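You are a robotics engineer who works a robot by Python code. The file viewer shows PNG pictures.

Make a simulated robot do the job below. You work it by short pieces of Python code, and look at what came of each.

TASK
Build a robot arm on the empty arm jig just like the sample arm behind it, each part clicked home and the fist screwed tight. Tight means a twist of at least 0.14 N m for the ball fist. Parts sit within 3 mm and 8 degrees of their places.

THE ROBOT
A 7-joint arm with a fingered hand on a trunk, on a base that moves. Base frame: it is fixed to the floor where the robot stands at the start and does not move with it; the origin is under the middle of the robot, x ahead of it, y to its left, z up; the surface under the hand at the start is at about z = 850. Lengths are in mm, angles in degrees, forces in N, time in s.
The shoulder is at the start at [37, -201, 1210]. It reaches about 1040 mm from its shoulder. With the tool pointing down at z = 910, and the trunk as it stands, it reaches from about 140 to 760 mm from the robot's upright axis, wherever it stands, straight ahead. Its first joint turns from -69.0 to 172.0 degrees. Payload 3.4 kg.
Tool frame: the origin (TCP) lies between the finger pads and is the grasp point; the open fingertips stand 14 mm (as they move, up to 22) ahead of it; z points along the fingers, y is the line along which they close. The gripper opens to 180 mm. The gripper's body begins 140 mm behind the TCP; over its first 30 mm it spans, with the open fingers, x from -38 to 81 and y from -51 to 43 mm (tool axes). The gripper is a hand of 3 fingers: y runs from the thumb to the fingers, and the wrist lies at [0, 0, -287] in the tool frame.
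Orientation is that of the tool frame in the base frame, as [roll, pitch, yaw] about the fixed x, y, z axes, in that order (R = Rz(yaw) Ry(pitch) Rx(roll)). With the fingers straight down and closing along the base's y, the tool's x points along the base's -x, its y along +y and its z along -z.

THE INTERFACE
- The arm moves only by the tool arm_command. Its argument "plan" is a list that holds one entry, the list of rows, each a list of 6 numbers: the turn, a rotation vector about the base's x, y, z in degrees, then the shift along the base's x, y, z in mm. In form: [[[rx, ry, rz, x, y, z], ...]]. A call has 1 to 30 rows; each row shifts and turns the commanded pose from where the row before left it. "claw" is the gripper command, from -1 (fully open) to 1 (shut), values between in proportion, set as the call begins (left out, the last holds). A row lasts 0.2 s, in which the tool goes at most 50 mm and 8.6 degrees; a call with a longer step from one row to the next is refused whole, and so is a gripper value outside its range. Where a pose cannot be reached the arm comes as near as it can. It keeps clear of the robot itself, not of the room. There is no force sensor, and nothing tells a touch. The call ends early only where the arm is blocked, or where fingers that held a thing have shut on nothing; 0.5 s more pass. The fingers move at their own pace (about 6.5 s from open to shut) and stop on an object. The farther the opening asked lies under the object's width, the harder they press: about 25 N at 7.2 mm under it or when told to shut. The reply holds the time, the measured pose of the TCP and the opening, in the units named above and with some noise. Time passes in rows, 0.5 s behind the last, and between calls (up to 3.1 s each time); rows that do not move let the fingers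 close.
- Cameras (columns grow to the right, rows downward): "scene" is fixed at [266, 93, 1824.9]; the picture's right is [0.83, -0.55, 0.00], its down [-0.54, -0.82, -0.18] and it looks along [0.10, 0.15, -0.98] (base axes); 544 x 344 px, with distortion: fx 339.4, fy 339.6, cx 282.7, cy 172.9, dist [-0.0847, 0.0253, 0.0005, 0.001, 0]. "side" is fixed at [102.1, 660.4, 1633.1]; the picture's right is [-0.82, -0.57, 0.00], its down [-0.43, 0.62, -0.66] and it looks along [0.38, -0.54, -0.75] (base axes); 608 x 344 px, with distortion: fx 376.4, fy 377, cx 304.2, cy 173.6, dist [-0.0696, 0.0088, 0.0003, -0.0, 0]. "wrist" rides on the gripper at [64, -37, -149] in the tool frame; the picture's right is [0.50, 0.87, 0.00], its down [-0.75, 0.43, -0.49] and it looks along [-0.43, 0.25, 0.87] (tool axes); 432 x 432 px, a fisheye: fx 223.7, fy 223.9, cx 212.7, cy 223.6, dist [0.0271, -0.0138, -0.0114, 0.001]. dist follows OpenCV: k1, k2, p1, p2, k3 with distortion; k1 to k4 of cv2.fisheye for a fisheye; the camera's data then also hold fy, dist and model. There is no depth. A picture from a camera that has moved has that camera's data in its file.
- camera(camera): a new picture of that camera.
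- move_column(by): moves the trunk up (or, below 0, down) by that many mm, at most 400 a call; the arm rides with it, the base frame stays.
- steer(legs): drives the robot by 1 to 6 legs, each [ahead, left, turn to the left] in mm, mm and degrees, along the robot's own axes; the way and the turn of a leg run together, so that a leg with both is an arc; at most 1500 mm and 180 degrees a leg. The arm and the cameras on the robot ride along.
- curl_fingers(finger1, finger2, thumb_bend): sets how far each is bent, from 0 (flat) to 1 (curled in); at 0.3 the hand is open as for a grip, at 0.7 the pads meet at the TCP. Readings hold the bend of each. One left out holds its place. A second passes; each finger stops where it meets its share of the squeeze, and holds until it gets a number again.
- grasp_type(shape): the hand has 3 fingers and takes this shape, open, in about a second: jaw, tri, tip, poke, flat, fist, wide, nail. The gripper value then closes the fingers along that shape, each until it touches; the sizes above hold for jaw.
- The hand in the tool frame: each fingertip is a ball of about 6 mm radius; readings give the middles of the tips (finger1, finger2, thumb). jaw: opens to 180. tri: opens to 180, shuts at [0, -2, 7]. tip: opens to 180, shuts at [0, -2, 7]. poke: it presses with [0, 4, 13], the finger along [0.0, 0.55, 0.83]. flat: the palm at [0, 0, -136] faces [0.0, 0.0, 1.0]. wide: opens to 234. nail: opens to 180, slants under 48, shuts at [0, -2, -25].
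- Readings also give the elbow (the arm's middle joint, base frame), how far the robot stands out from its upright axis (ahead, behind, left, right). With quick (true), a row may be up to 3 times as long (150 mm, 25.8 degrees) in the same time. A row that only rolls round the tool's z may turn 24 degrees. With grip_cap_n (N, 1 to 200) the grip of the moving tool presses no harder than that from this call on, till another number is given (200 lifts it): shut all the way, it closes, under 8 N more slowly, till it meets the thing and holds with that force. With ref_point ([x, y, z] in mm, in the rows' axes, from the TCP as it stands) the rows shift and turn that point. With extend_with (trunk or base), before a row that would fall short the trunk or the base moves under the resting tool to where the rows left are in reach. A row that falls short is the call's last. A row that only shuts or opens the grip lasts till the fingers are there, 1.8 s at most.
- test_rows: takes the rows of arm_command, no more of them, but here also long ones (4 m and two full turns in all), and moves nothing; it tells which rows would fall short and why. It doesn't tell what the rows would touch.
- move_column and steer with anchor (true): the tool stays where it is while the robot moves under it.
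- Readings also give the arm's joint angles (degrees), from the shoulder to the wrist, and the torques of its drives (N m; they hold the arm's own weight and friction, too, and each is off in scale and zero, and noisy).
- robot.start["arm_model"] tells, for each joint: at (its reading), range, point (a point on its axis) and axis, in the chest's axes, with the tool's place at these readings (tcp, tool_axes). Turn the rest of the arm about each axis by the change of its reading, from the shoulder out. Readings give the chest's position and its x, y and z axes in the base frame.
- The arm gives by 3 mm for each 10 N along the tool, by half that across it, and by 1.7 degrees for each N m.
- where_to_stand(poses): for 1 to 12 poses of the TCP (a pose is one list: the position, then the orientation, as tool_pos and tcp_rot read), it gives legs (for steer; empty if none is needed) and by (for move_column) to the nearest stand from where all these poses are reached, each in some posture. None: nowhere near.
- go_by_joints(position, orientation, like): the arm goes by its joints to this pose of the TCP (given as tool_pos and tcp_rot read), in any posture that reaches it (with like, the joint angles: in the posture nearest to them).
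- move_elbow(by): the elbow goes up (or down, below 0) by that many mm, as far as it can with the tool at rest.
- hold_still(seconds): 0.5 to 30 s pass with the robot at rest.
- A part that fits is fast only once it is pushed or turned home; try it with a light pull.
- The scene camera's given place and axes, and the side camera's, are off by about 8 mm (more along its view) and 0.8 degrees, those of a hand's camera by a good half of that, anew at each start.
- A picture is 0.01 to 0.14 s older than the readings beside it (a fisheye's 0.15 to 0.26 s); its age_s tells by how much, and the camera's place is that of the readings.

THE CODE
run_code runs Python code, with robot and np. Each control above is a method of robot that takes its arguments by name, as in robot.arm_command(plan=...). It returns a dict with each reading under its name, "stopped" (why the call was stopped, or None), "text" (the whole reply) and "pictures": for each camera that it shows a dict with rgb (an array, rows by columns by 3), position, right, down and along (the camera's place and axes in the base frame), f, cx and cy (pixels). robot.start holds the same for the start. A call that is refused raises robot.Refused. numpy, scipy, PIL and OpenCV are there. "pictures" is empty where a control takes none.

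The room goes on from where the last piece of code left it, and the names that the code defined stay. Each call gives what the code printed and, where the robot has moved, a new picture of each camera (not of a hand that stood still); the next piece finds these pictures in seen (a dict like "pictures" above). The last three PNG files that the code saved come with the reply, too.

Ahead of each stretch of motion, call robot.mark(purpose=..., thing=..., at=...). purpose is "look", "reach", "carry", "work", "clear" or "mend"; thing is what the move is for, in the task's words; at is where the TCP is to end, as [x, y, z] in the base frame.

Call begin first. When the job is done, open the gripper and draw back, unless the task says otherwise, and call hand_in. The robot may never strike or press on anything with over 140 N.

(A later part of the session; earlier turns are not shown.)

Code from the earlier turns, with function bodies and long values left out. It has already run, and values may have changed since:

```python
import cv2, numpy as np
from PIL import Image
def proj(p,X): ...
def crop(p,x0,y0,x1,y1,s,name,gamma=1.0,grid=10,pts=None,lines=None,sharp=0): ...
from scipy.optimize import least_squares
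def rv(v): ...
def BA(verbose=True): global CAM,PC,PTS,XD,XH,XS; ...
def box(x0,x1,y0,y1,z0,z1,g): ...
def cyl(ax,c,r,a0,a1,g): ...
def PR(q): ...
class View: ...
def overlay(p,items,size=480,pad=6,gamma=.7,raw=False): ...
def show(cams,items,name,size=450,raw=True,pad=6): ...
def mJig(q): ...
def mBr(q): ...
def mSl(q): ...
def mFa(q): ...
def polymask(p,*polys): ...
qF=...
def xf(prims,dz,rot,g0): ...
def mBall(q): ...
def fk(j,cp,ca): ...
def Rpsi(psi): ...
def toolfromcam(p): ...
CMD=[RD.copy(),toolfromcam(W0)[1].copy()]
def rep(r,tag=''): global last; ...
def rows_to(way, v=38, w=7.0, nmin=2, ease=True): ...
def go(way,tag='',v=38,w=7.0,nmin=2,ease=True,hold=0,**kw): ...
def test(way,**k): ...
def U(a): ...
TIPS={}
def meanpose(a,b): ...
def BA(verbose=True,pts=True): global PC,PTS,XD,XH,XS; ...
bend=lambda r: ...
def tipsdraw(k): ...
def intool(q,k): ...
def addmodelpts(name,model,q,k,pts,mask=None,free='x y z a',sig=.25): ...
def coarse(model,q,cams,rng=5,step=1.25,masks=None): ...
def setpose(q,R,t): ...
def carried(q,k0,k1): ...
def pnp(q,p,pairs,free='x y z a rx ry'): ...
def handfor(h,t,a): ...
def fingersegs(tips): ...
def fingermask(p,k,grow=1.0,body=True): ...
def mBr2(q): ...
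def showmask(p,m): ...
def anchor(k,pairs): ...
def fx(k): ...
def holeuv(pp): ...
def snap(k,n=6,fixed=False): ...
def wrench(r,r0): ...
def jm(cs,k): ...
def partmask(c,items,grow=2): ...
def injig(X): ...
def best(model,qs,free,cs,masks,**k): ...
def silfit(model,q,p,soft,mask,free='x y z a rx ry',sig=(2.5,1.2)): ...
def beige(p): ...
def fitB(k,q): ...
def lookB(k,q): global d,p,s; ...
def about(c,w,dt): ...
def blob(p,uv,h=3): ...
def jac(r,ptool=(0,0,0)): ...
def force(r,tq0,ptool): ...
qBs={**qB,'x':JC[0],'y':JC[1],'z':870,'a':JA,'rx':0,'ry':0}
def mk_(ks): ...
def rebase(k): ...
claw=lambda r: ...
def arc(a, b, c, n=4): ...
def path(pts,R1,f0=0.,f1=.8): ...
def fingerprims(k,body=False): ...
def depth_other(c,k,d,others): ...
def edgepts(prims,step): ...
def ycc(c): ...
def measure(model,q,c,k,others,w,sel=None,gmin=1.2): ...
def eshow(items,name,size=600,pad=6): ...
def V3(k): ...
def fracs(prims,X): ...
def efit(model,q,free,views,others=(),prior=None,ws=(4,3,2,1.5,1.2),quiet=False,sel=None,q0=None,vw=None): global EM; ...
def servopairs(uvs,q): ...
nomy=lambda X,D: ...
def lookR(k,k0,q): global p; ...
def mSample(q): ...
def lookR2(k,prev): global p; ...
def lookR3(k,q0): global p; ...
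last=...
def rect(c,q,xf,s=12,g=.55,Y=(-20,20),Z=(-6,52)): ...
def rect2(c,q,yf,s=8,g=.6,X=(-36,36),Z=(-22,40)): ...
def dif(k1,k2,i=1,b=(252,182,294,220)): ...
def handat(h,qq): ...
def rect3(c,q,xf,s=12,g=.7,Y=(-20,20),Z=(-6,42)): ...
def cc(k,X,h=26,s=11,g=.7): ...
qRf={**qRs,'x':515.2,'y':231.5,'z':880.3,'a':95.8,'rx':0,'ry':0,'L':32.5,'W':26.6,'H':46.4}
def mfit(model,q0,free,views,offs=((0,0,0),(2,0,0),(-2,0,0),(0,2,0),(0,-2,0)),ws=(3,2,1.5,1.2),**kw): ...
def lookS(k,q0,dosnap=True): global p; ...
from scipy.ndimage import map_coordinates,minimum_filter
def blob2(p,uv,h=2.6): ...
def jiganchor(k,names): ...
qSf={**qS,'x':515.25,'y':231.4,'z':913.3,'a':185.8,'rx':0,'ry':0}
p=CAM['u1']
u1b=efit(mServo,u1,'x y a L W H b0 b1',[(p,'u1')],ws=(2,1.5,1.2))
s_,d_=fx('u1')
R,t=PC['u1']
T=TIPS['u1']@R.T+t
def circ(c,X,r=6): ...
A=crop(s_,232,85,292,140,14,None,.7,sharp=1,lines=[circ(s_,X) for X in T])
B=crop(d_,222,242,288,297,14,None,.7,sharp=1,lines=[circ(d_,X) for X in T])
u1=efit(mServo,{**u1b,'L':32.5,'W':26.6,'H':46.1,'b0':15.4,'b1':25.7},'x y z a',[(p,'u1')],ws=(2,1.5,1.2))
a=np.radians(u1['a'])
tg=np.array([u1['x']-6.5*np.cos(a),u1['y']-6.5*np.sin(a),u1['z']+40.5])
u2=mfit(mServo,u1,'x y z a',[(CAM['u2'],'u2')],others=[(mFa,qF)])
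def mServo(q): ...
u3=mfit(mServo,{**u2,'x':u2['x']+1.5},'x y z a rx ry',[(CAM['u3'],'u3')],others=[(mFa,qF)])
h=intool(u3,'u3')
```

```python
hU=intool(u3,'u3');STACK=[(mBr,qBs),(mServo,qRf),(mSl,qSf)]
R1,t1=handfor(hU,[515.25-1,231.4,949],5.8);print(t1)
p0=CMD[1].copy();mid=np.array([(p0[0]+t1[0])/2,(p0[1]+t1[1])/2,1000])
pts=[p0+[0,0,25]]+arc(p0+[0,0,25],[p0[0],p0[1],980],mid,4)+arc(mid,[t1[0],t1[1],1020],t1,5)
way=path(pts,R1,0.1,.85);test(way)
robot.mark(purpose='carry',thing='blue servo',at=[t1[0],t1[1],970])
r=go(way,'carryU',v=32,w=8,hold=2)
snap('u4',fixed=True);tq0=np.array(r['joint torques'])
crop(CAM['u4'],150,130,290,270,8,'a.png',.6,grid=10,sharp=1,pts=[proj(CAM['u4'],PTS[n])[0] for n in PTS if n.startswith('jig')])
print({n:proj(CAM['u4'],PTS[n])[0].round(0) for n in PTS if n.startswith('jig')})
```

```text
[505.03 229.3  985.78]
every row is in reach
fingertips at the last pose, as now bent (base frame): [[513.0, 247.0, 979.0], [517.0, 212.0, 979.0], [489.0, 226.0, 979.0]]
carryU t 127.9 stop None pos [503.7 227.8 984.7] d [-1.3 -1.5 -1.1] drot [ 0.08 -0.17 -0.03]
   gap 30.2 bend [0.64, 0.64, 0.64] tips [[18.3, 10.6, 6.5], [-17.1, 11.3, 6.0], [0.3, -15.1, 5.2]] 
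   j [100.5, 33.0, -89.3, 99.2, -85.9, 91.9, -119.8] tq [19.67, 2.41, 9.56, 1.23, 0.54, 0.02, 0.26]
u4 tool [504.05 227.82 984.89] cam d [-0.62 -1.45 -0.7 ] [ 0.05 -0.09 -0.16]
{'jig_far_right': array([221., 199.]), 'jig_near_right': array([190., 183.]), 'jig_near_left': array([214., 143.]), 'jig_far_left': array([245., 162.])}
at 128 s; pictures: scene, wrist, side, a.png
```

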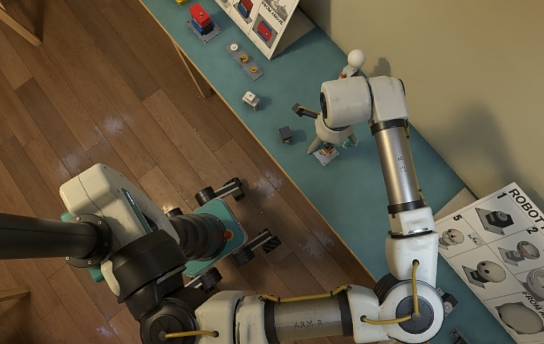

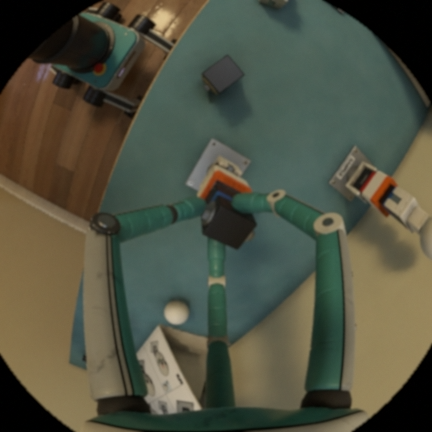

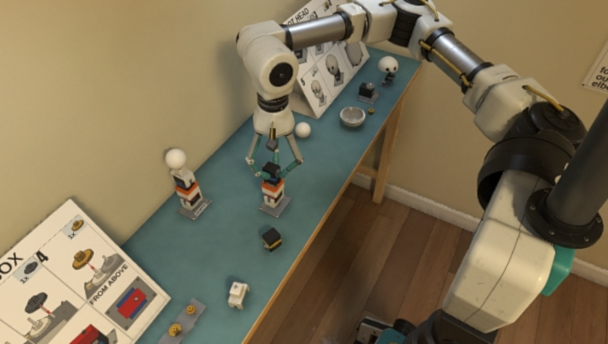

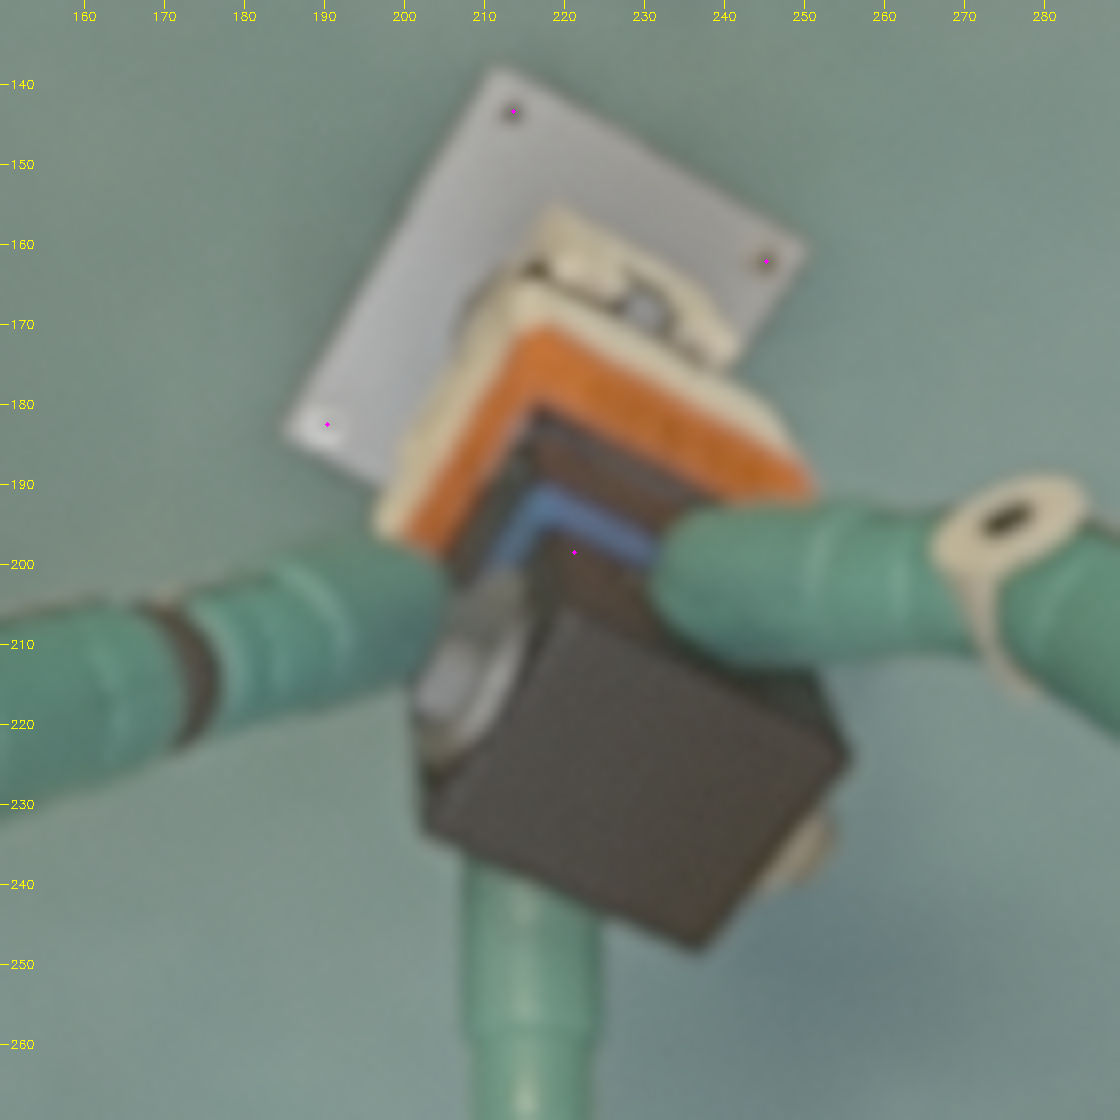

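```python
SCR=('jig_far_left','jig_near_left')
def lookU(k,q0,dosnap=True):
    global p
    if dosnap: snap(k,fixed=True)
    p=jiganchor(k,SCR)
    ew=mfit(mServo,q0(k),'x y z a rx ry',[(CAM[k],k)],others=STACK,ws=(2,1.5,1.2),offs=((0,0,0),(1,0,0),(-1,0,0),(0,1,0),(0,-1,0)))
    print('side:',end='');efit(mServo,ew,'x y z a',V3(k)[2:],ws=(2,1.5,1.2),others=STACK,prior={'z':.5})
    print('sleeve w:',end='');efit(mSl,qSf,'x y a',[(CAM[k],k)],ws=(1.5,1.2),others=STACK[:2]+[(mServo,ew)])
    print('sleeve side:',end='');efit(mSl,qSf,'x y a',V3(k)[2:],ws=(1.5,1.2),others=STACK[:2]+[(mServo,ew)])
    e=efit(mServo,ew,'x y z a rx ry',V3(k)[::2],ws=(2,1.5,1.2),others=STACK);eshow([(mServo,e),(mSl,qSf)],'b.png',size=700)
    print('intool',intool(e,k)[0]);return e
u4=lookU('u4',lambda k:carried(u3,'u3',k),False)
```

```text
anchor [-0.1   0.24  0.08  0.01  0.   -0.01] res [ 0.02  0.08 -0.02 -0.1 ] tool [503.95 228.07 984.97] vs cmd [-1.08 -1.23 -0.81]
score 86 E x=512.92(0.17) y=229.82(0.16) z=947.34(0.32) a=5.12(0.30) rx=-0.34(0.22) ry=1.92(0.30) n [139] mad 0.11
side:E x=513.39(0.44) y=229.58(0.40) z=947.17(0.57) a=4.31(0.99) n [64] mad 0.20
sleeve w:E x=514.83(0.11) y=231.08(0.06) a=186.19(0.36) n [77] mad 0.15
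sleeve side:E x=515.09(0.16) y=230.93(0.11) a=186.27(0.59) n [87] mad 0.15
E x=512.86(0.16) y=229.80(0.16) z=947.67(0.26) a=5.16(0.30) rx=-0.56(0.20) ry=1.76(0.31) n [139, 64] mad 0.15
intool [ 0.52  7.17 37.7 ]
at 128 s; pictures: b.png
```

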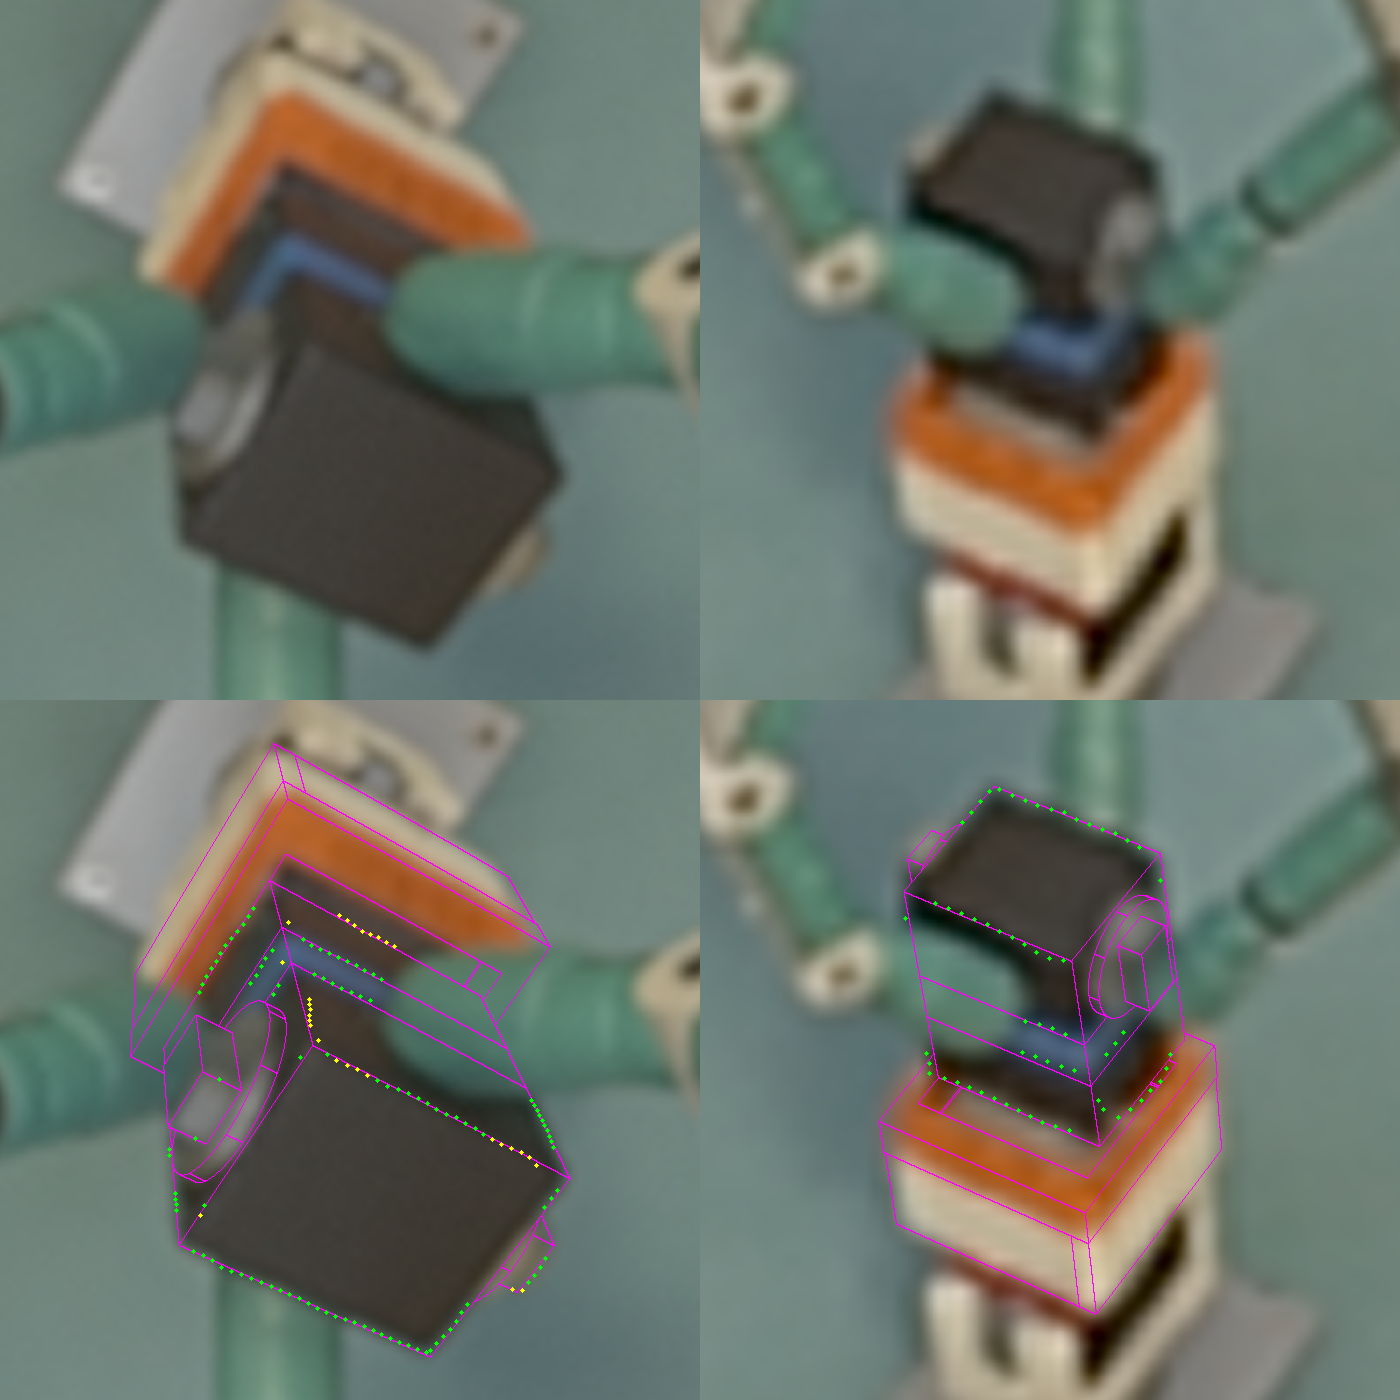

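```python
R1,t1=about([513,229.8,947.5],[0.4,-1.8,0.8],[2.1,1.4,-3.8])
robot.mark(purpose='carry',thing='blue servo',at=[t1[0],t1[1],970])
r=go([(R1,t1)],'alignU',nmin=2,hold=1)
force(r,tq0,[0,7,37])
u5=lookU('u5',lambda k:carried(u4,'u4',k))
```

```text
alignU t 129.0 stop None pos [505.6 229.1 980.2] d [-0.3 -1.2 -1.5] drot [ 0.09 -0.24 -0.05]
   gap 29.8 bend [0.64, 0.64, 0.64] tips [[18.3, 10.6, 6.5], [-17.1, 11.3, 6.0], [0.3, -15.1, 5.2]] 
   j [100.3, 33.6, -89.3, 100.9, -87.6, 90.6, -119.7] tq [19.82, 2.42, 9.67, 1.29, 0.77, 0.06, 0.25]
   F by hand [-0.6  0.   0.6]
u5 tool [506.07 229.06 980.45] cam d [ 0.59 -1.29 -1.  ] [-0.   -0.19 -0.09]
anchor [-0.36 -0.15  0.03 -0.    0.01 -0.01] res [-0.    0.07 -0.03 -0.08] tool [505.7  228.92 980.48] vs cmd [-0.23 -1.39 -1.22]
score 83 E x=516.81(0.15) y=231.10(0.18) z=943.16(0.33) a=6.07(0.30) rx=0.16(0.26) ry=-0.84(0.24) n [133] mad 0.16
side:E x=517.18(0.48) y=231.17(0.36) z=943.11(0.50) a=5.46(0.94) n [45] mad 0.14
sleeve w:E x=515.39(0.07) y=231.19(0.09) a=185.57(0.45) n [75] mad 0.17
sleeve side:E x=515.13(0.15) y=230.99(0.11) a=186.15(0.58) n [81] mad 0.13
E x=516.81(0.14) y=231.01(0.17) z=943.16(0.27) a=5.98(0.29) rx=0.03(0.24) ry=-0.85(0.24) n [134, 46] mad 0.15
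intool [ 0.39  8.14 38.14]
at 129 s; pictures: scene, wrist, side, b.png
```

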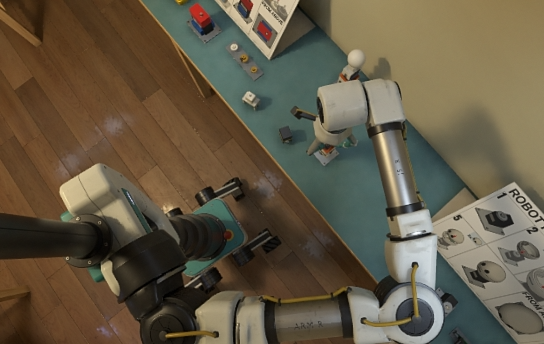

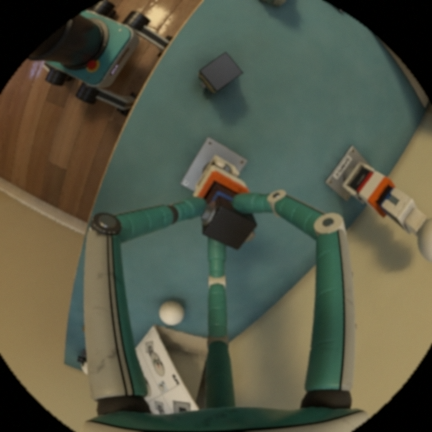

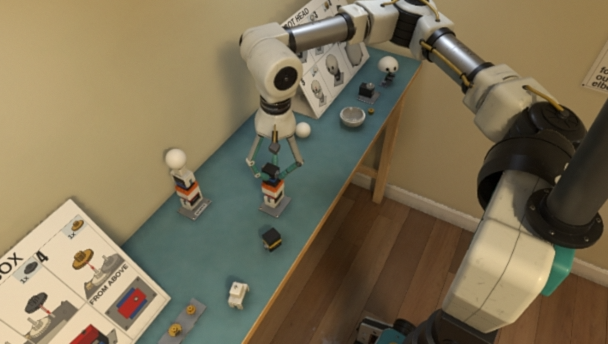

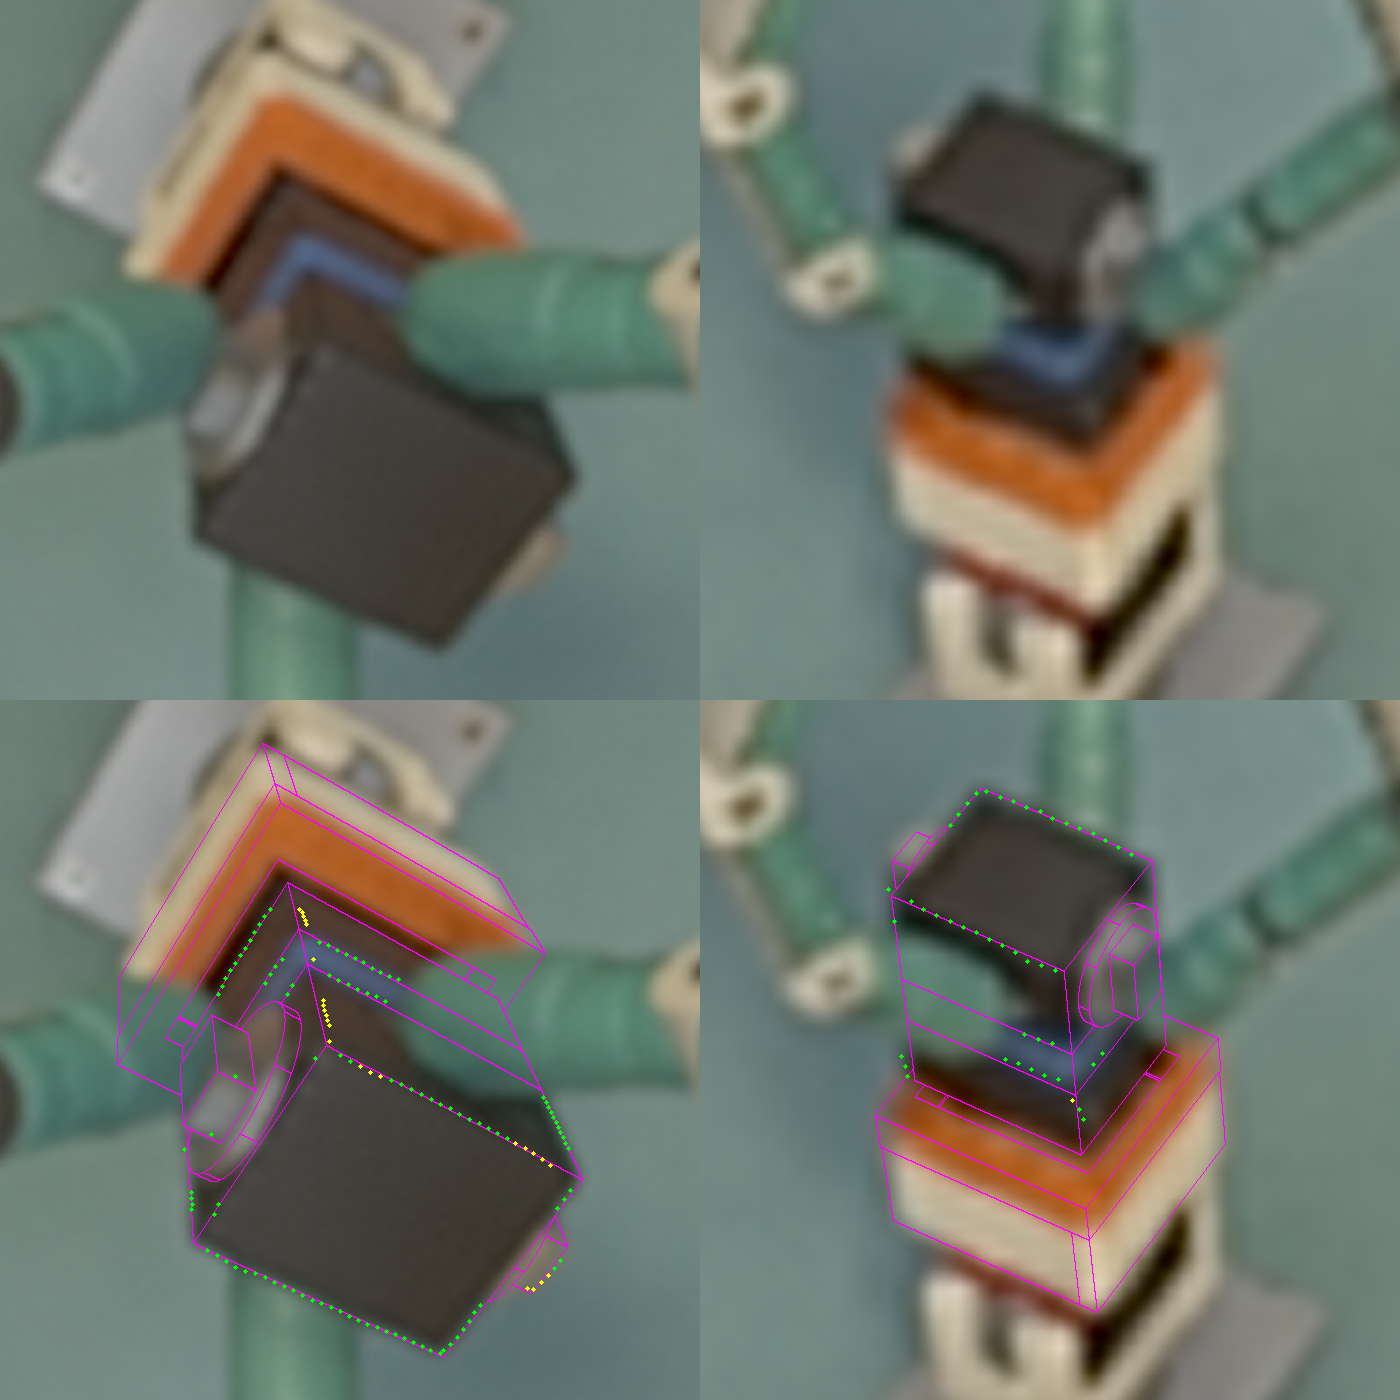

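```python
R1,t1=about([516.1,231,989],[0,0.5,-0.15],[-1.0,0.1,-0.7])
r=go([(R1,t1)],'alignU',nmin=1,hold=1)
force(r,tq0,[0,7,37])
u6=lookU('u6',lambda k:carried(u5,'u5',k))
```

```text
alignU t 129.6 stop None pos [503.7 227.9 979.9] d [-1.2 -2.5 -1.2] drot [0.1  0.07 0.01]
   gap 28.8 bend [0.64, 0.64, 0.65] tips [[18.3, 10.6, 6.5], [-17.1, 11.3, 6.0], [0.1, -16.5, 5.7]] 
   j [100.1, 33.5, -89.3, 100.4, -87.0, 90.9, -120.0] tq [19.89, 1.39, 9.68, 0.88, 0.72, 0.18, 0.23]
   F by hand [-0.6 -0.1  0.7]
u6 tool [504.13 228.37 980.13] cam d [-0.32 -1.6  -0.74] [0.03 0.06 0.11]
anchor [ 1.64  0.51  0.68  0.02 -0.06 -0.01] res [ 0.22  0.08 -0.08 -0.02] tool [505.76 228.88 980.8 ] vs cmd [ 0.89 -1.55 -0.29]
score 83 E x=516.92(0.15) y=230.90(0.18) z=943.18(0.35) a=6.19(0.31) rx=-0.20(0.27) ry=-0.82(0.24) n [134] mad 0.11
side:E x=515.13(0.51) y=231.22(0.37) z=943.08(0.52) a=5.43(0.91) n [47] mad 0.16
sleeve w:E x=515.91(0.08) y=231.16(0.11) a=185.35(0.44) n [61] mad 0.13
sleeve side:E x=515.11(0.14) y=230.98(0.11) a=186.18(0.60) n [85] mad 0.14
E x=517.11(0.14) y=230.71(0.17) z=942.64(0.29) a=6.02(0.28) rx=-0.29(0.24) ry=-0.83(0.23) n [132, 44] mad 0.15
intool [ 0.01  8.75 38.88]
at 130 s; pictures: scene, wrist, side, b.png
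```

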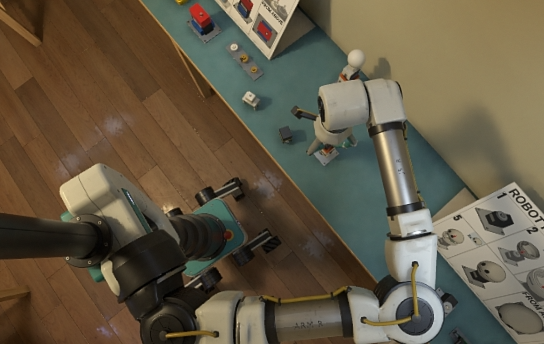

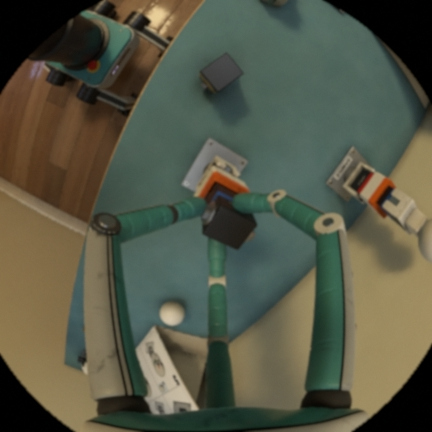

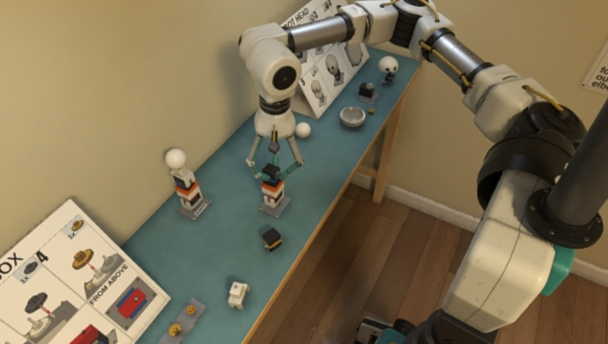

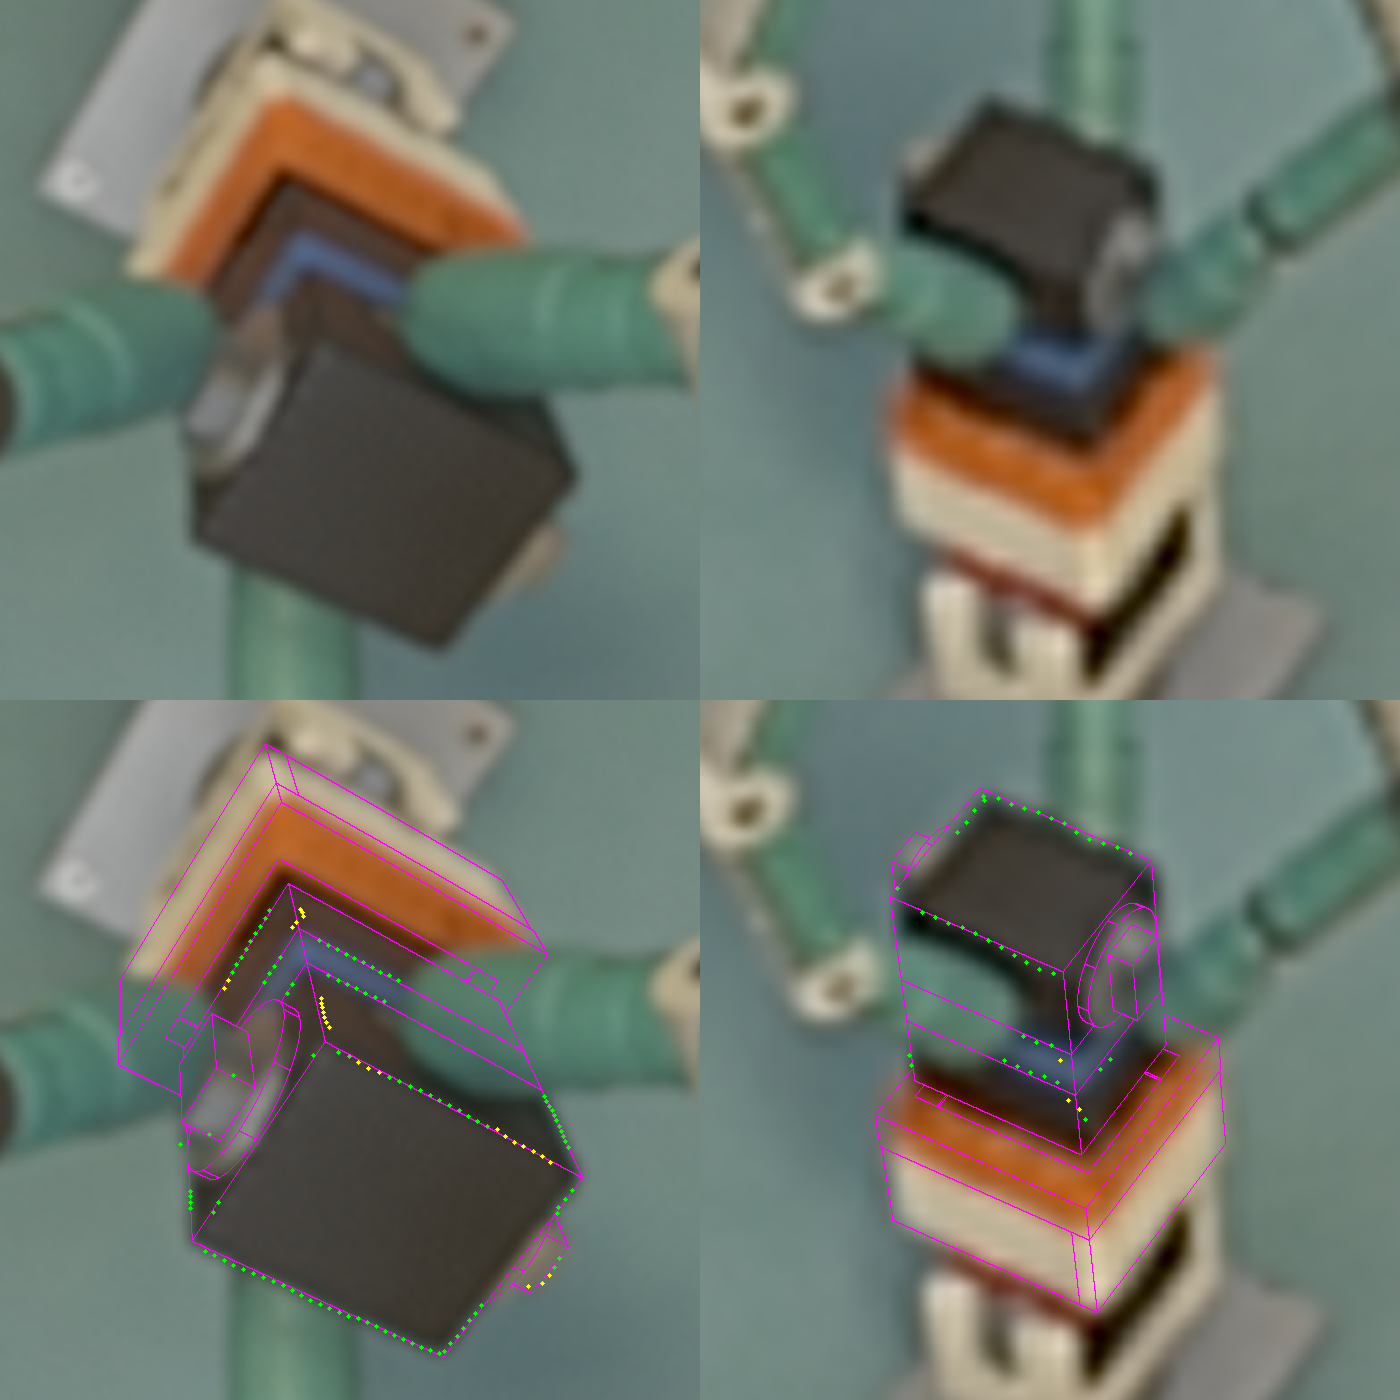

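```python
r=robot.hold_still(seconds=0.5);rep(r,'settle')
u6=lookU('u6',lambda k:carried(u5,'u5',k))
```

```text
settle t 130.1 stop None pos [503.6 227.8 979.8] d [-1.3 -2.6 -1.3] drot [-0.01  0.16  0.01]
   gap 28.7 bend [0.64, 0.64, 0.65] tips [[18.3, 10.6, 6.5], [-17.1, 11.3, 6.0], [0.1, -16.5, 5.7]] 
   j [100.1, 33.5, -89.3, 100.3, -87.0, 90.9, -120.0] tq [20.02, 1.1, 9.78, 1.14, 0.61, 0.11, 0.27]
u6 tool [503.99 228.25 980.05] cam d [-0.49 -1.73 -0.79] [0.01 0.13 0.11]
anchor [ 0.19  0.64  0.05  0.02 -0.01 -0.01] res [ 0.03  0.04  0.02 -0.07] tool [504.19 228.89 980.11] vs cmd [-0.69 -1.55 -0.99]
score 76 E x=515.97(0.31) y=231.31(0.16) z=943.26(0.35) a=7.27(0.26) rx=0.13(0.22) ry=-3.19(0.46) n [108] mad 0.10
side:E x=516.23(0.40) y=231.37(0.36) z=943.21(0.50) a=6.94(0.73) n [45] mad 0.13
sleeve w:E x=515.44(0.13) y=231.06(0.10) a=184.96(0.72) n [60] mad 0.27
sleeve side:E x=514.99(0.15) y=230.98(0.11) a=186.26(0.59) n [77] mad 0.14
E x=516.21(0.26) y=231.22(0.15) z=943.16(0.28) a=7.27(0.26) rx=0.05(0.21) ry=-3.42(0.42) n [108, 45] mad 0.10
intool [ 0.48  9.66 37.7 ]
at 130 s; pictures: scene, wrist, side, b.png
```

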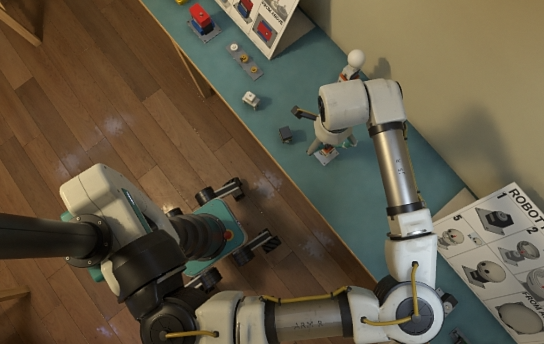

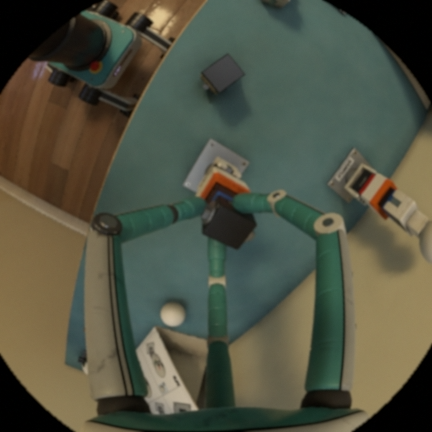

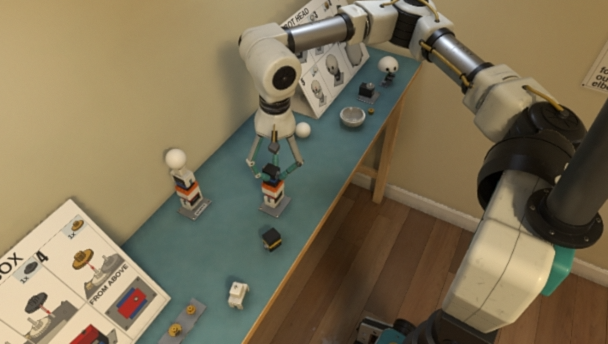

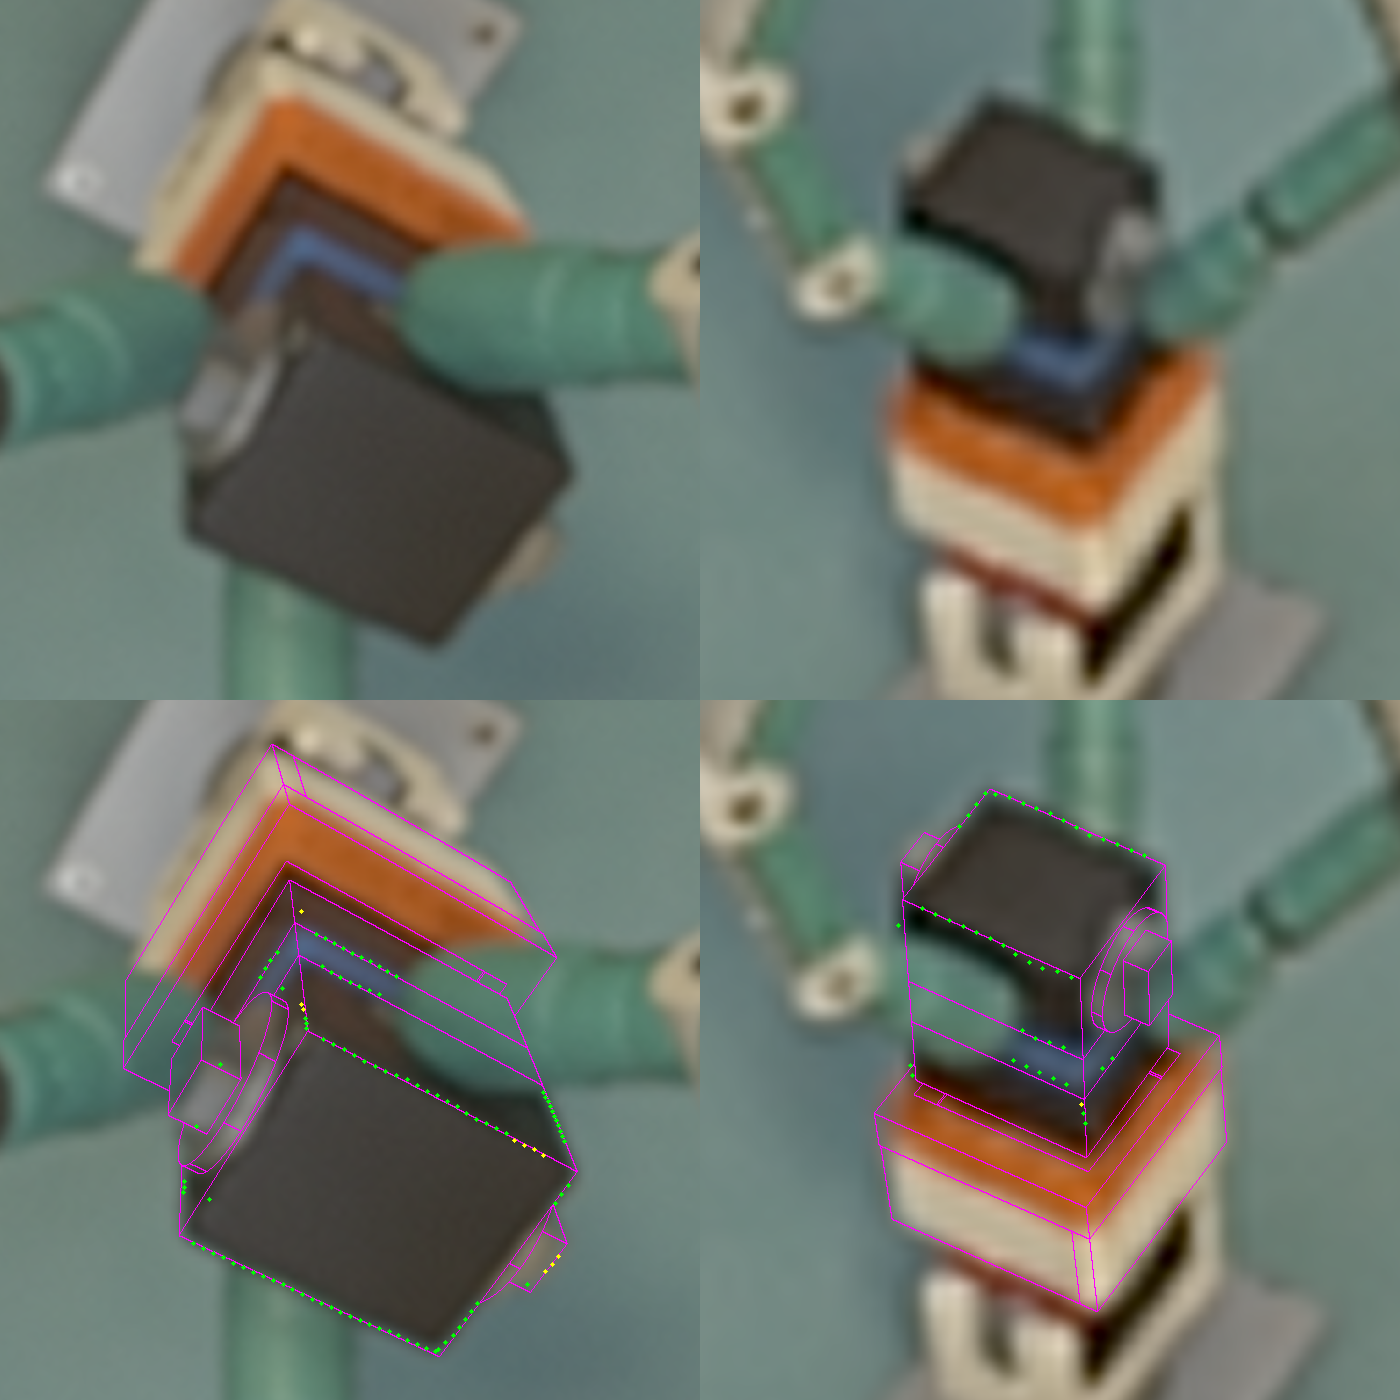

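```python
def shift(k0,k1,c,h=4,ch=None):
    A=CAM[k0]['rgb'].astype(float);B=CAM[k1]['rgb'].astype(float)
    if ch=='b': A=(A[...,2]-A[...,0]*.3-A[...,1]*.7)[...,None];B=(B[...,2]-B[...,0]*.3-B[...,1]*.7)[...,None]
    g=np.arange(-h,h+.1,.5);Uu,Vv=np.meshgrid(c[0]+g,c[1]+g)
    a=np.stack([map_coordinates(A[...,i],[Vv,Uu],order=3) for i in range(A.shape[2])]);a=a-a.mean((1,2),keepdims=True)
    def f(d):
        b=np.stack([map_coordinates(B[...,i],[Vv+d[1],Uu+d[0]],order=3) for i in range(A.shape[2])]);b=b-b.mean((1,2),keepdims=True);return (a/a.std()-b/b.std()).ravel()
    d=least_squares(f,[0,0],diff_step=None,x_scale=1).x;return np.r_[d,d@[.87,.5]].round(2)
for k in['u3','u4','u5','u6']:
    R,t=PR(u5);X=lambda *v:proj(CAM['u5'],R@np.array(v)+t)[0]
    print(k,'band',shift('u5',k,X(-16.2,13.3,20.5),4,'b'),'top1',shift('u5',k,X(16.2,13.3,46)),'top2',shift('u5',k,X(16.2,-13.3,46)),'key',shift('u5',k,X(-21,0,41.4)))
Image.fromarray(np.hstack([crop(CAM[k],198,170,240,215,14,None,.45,sharp=1.5,grid=5) for k in['u4','u5','u6']])).save('a.png')
```

```text
u3 band [-1.47 -0.4  -1.48] top1 [-0.93 -1.09 -1.35] top2 [-1.36 -0.07 -1.22] key [-1.55 -0.2  -1.45]
u4 band [-0.64 -0.14 -0.63] top1 [-0.21 -0.36 -0.36] top2 [-0.11 -0.26 -0.22] key [-0.23  0.04 -0.18]
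u5 band [0. 0. 0.] top1 [0. 0. 0.] top2 [0. 0. 0.] key [0. 0. 0.]
u6 band [ 0.11 -0.07  0.06] top1 [-0.25 -0.13 -0.29] top2 [-0.18 -0.05 -0.18] key [-0.39 -0.37 -0.52]
at 130 s; pictures: a.png
```

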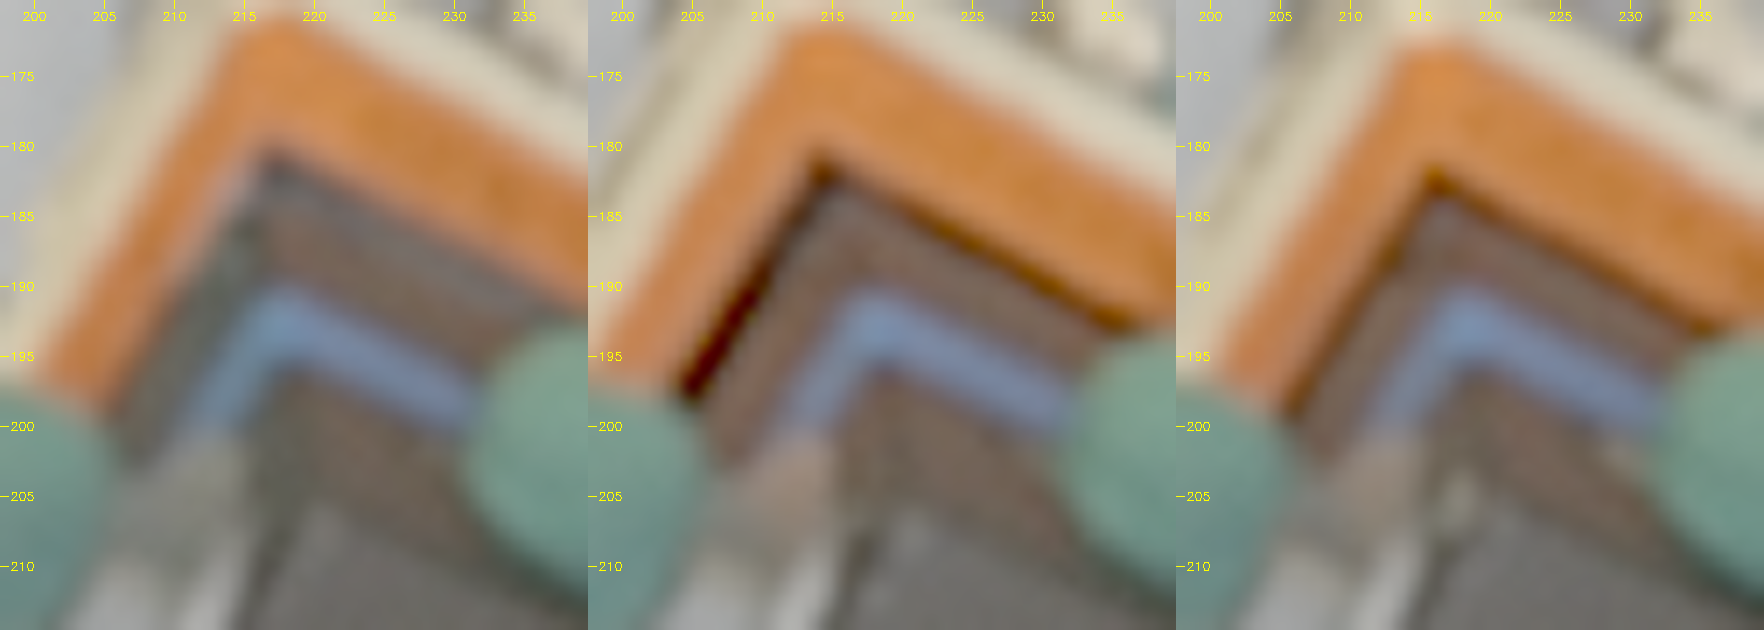

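```python
t1=CMD[1]+[0.2,0.1,-5.2]
robot.mark(purpose='carry',thing='blue servo',at=[t1[0],t1[1],970])
r=go([(CMD[0],t1)],'insU',v=1.8,hold=2,ease=False)
force(r,tq0,[0,7,37])
u7=lookU('u7',lambda k:carried(u5,'u5',k))
```

```text
insU t 131.4 stop None pos [503.9 229.5 974.1] d [-1.2 -1.  -1.8] drot [-0.03  0.26  0.01]
   gap 28.5 bend [0.64, 0.64, 0.65] tips [[18.3, 10.6, 6.5], [-17.1, 11.3, 6.0], [0.1, -16.5, 5.7]] 
   j [99.7, 33.5, -89.5, 100.4, -87.4, 90.6, -120.0] tq [19.99, 2.67, 9.84, 0.39, 0.28, 0.01, 0.24]
   F by hand [ 0.9 -0.3  0.5]
u7 tool [504.04 229.16 975.06] cam d [-0.89 -1.71  0.13] [0.03 0.2  0.09]
anchor [ 0.31 -0.08  0.51  0.   -0.02  0.01] res [ 0.2   0.08 -0.17 -0.05] tool [504.35 229.08 975.57] vs cmd [-0.72 -1.46 -0.32]
score 74 E x=515.25(0.39) y=231.20(0.18) z=938.67(0.34) a=6.15(0.35) rx=-0.11(0.27) ry=-1.73(0.55) n [113] mad 0.13
side:E x=514.98(0.48) y=231.53(0.39) z=938.53(0.55) a=6.01(1.04) n [41] mad 0.15
sleeve w:E x=515.69(0.08) y=231.47(0.11) a=185.04(0.44) n [59] mad 0.15
sleeve side:E x=515.07(0.16) y=230.92(0.12) a=186.42(0.60) n [75] mad 0.14
E x=515.46(0.42) y=231.13(0.18) z=938.48(0.32) a=6.30(0.36) rx=-0.16(0.24) ry=-2.10(0.67) n [110, 41] mad 0.17
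intool [ 0.3   8.75 37.77]
at 131 s; pictures: scene, wrist, side, b.png
```

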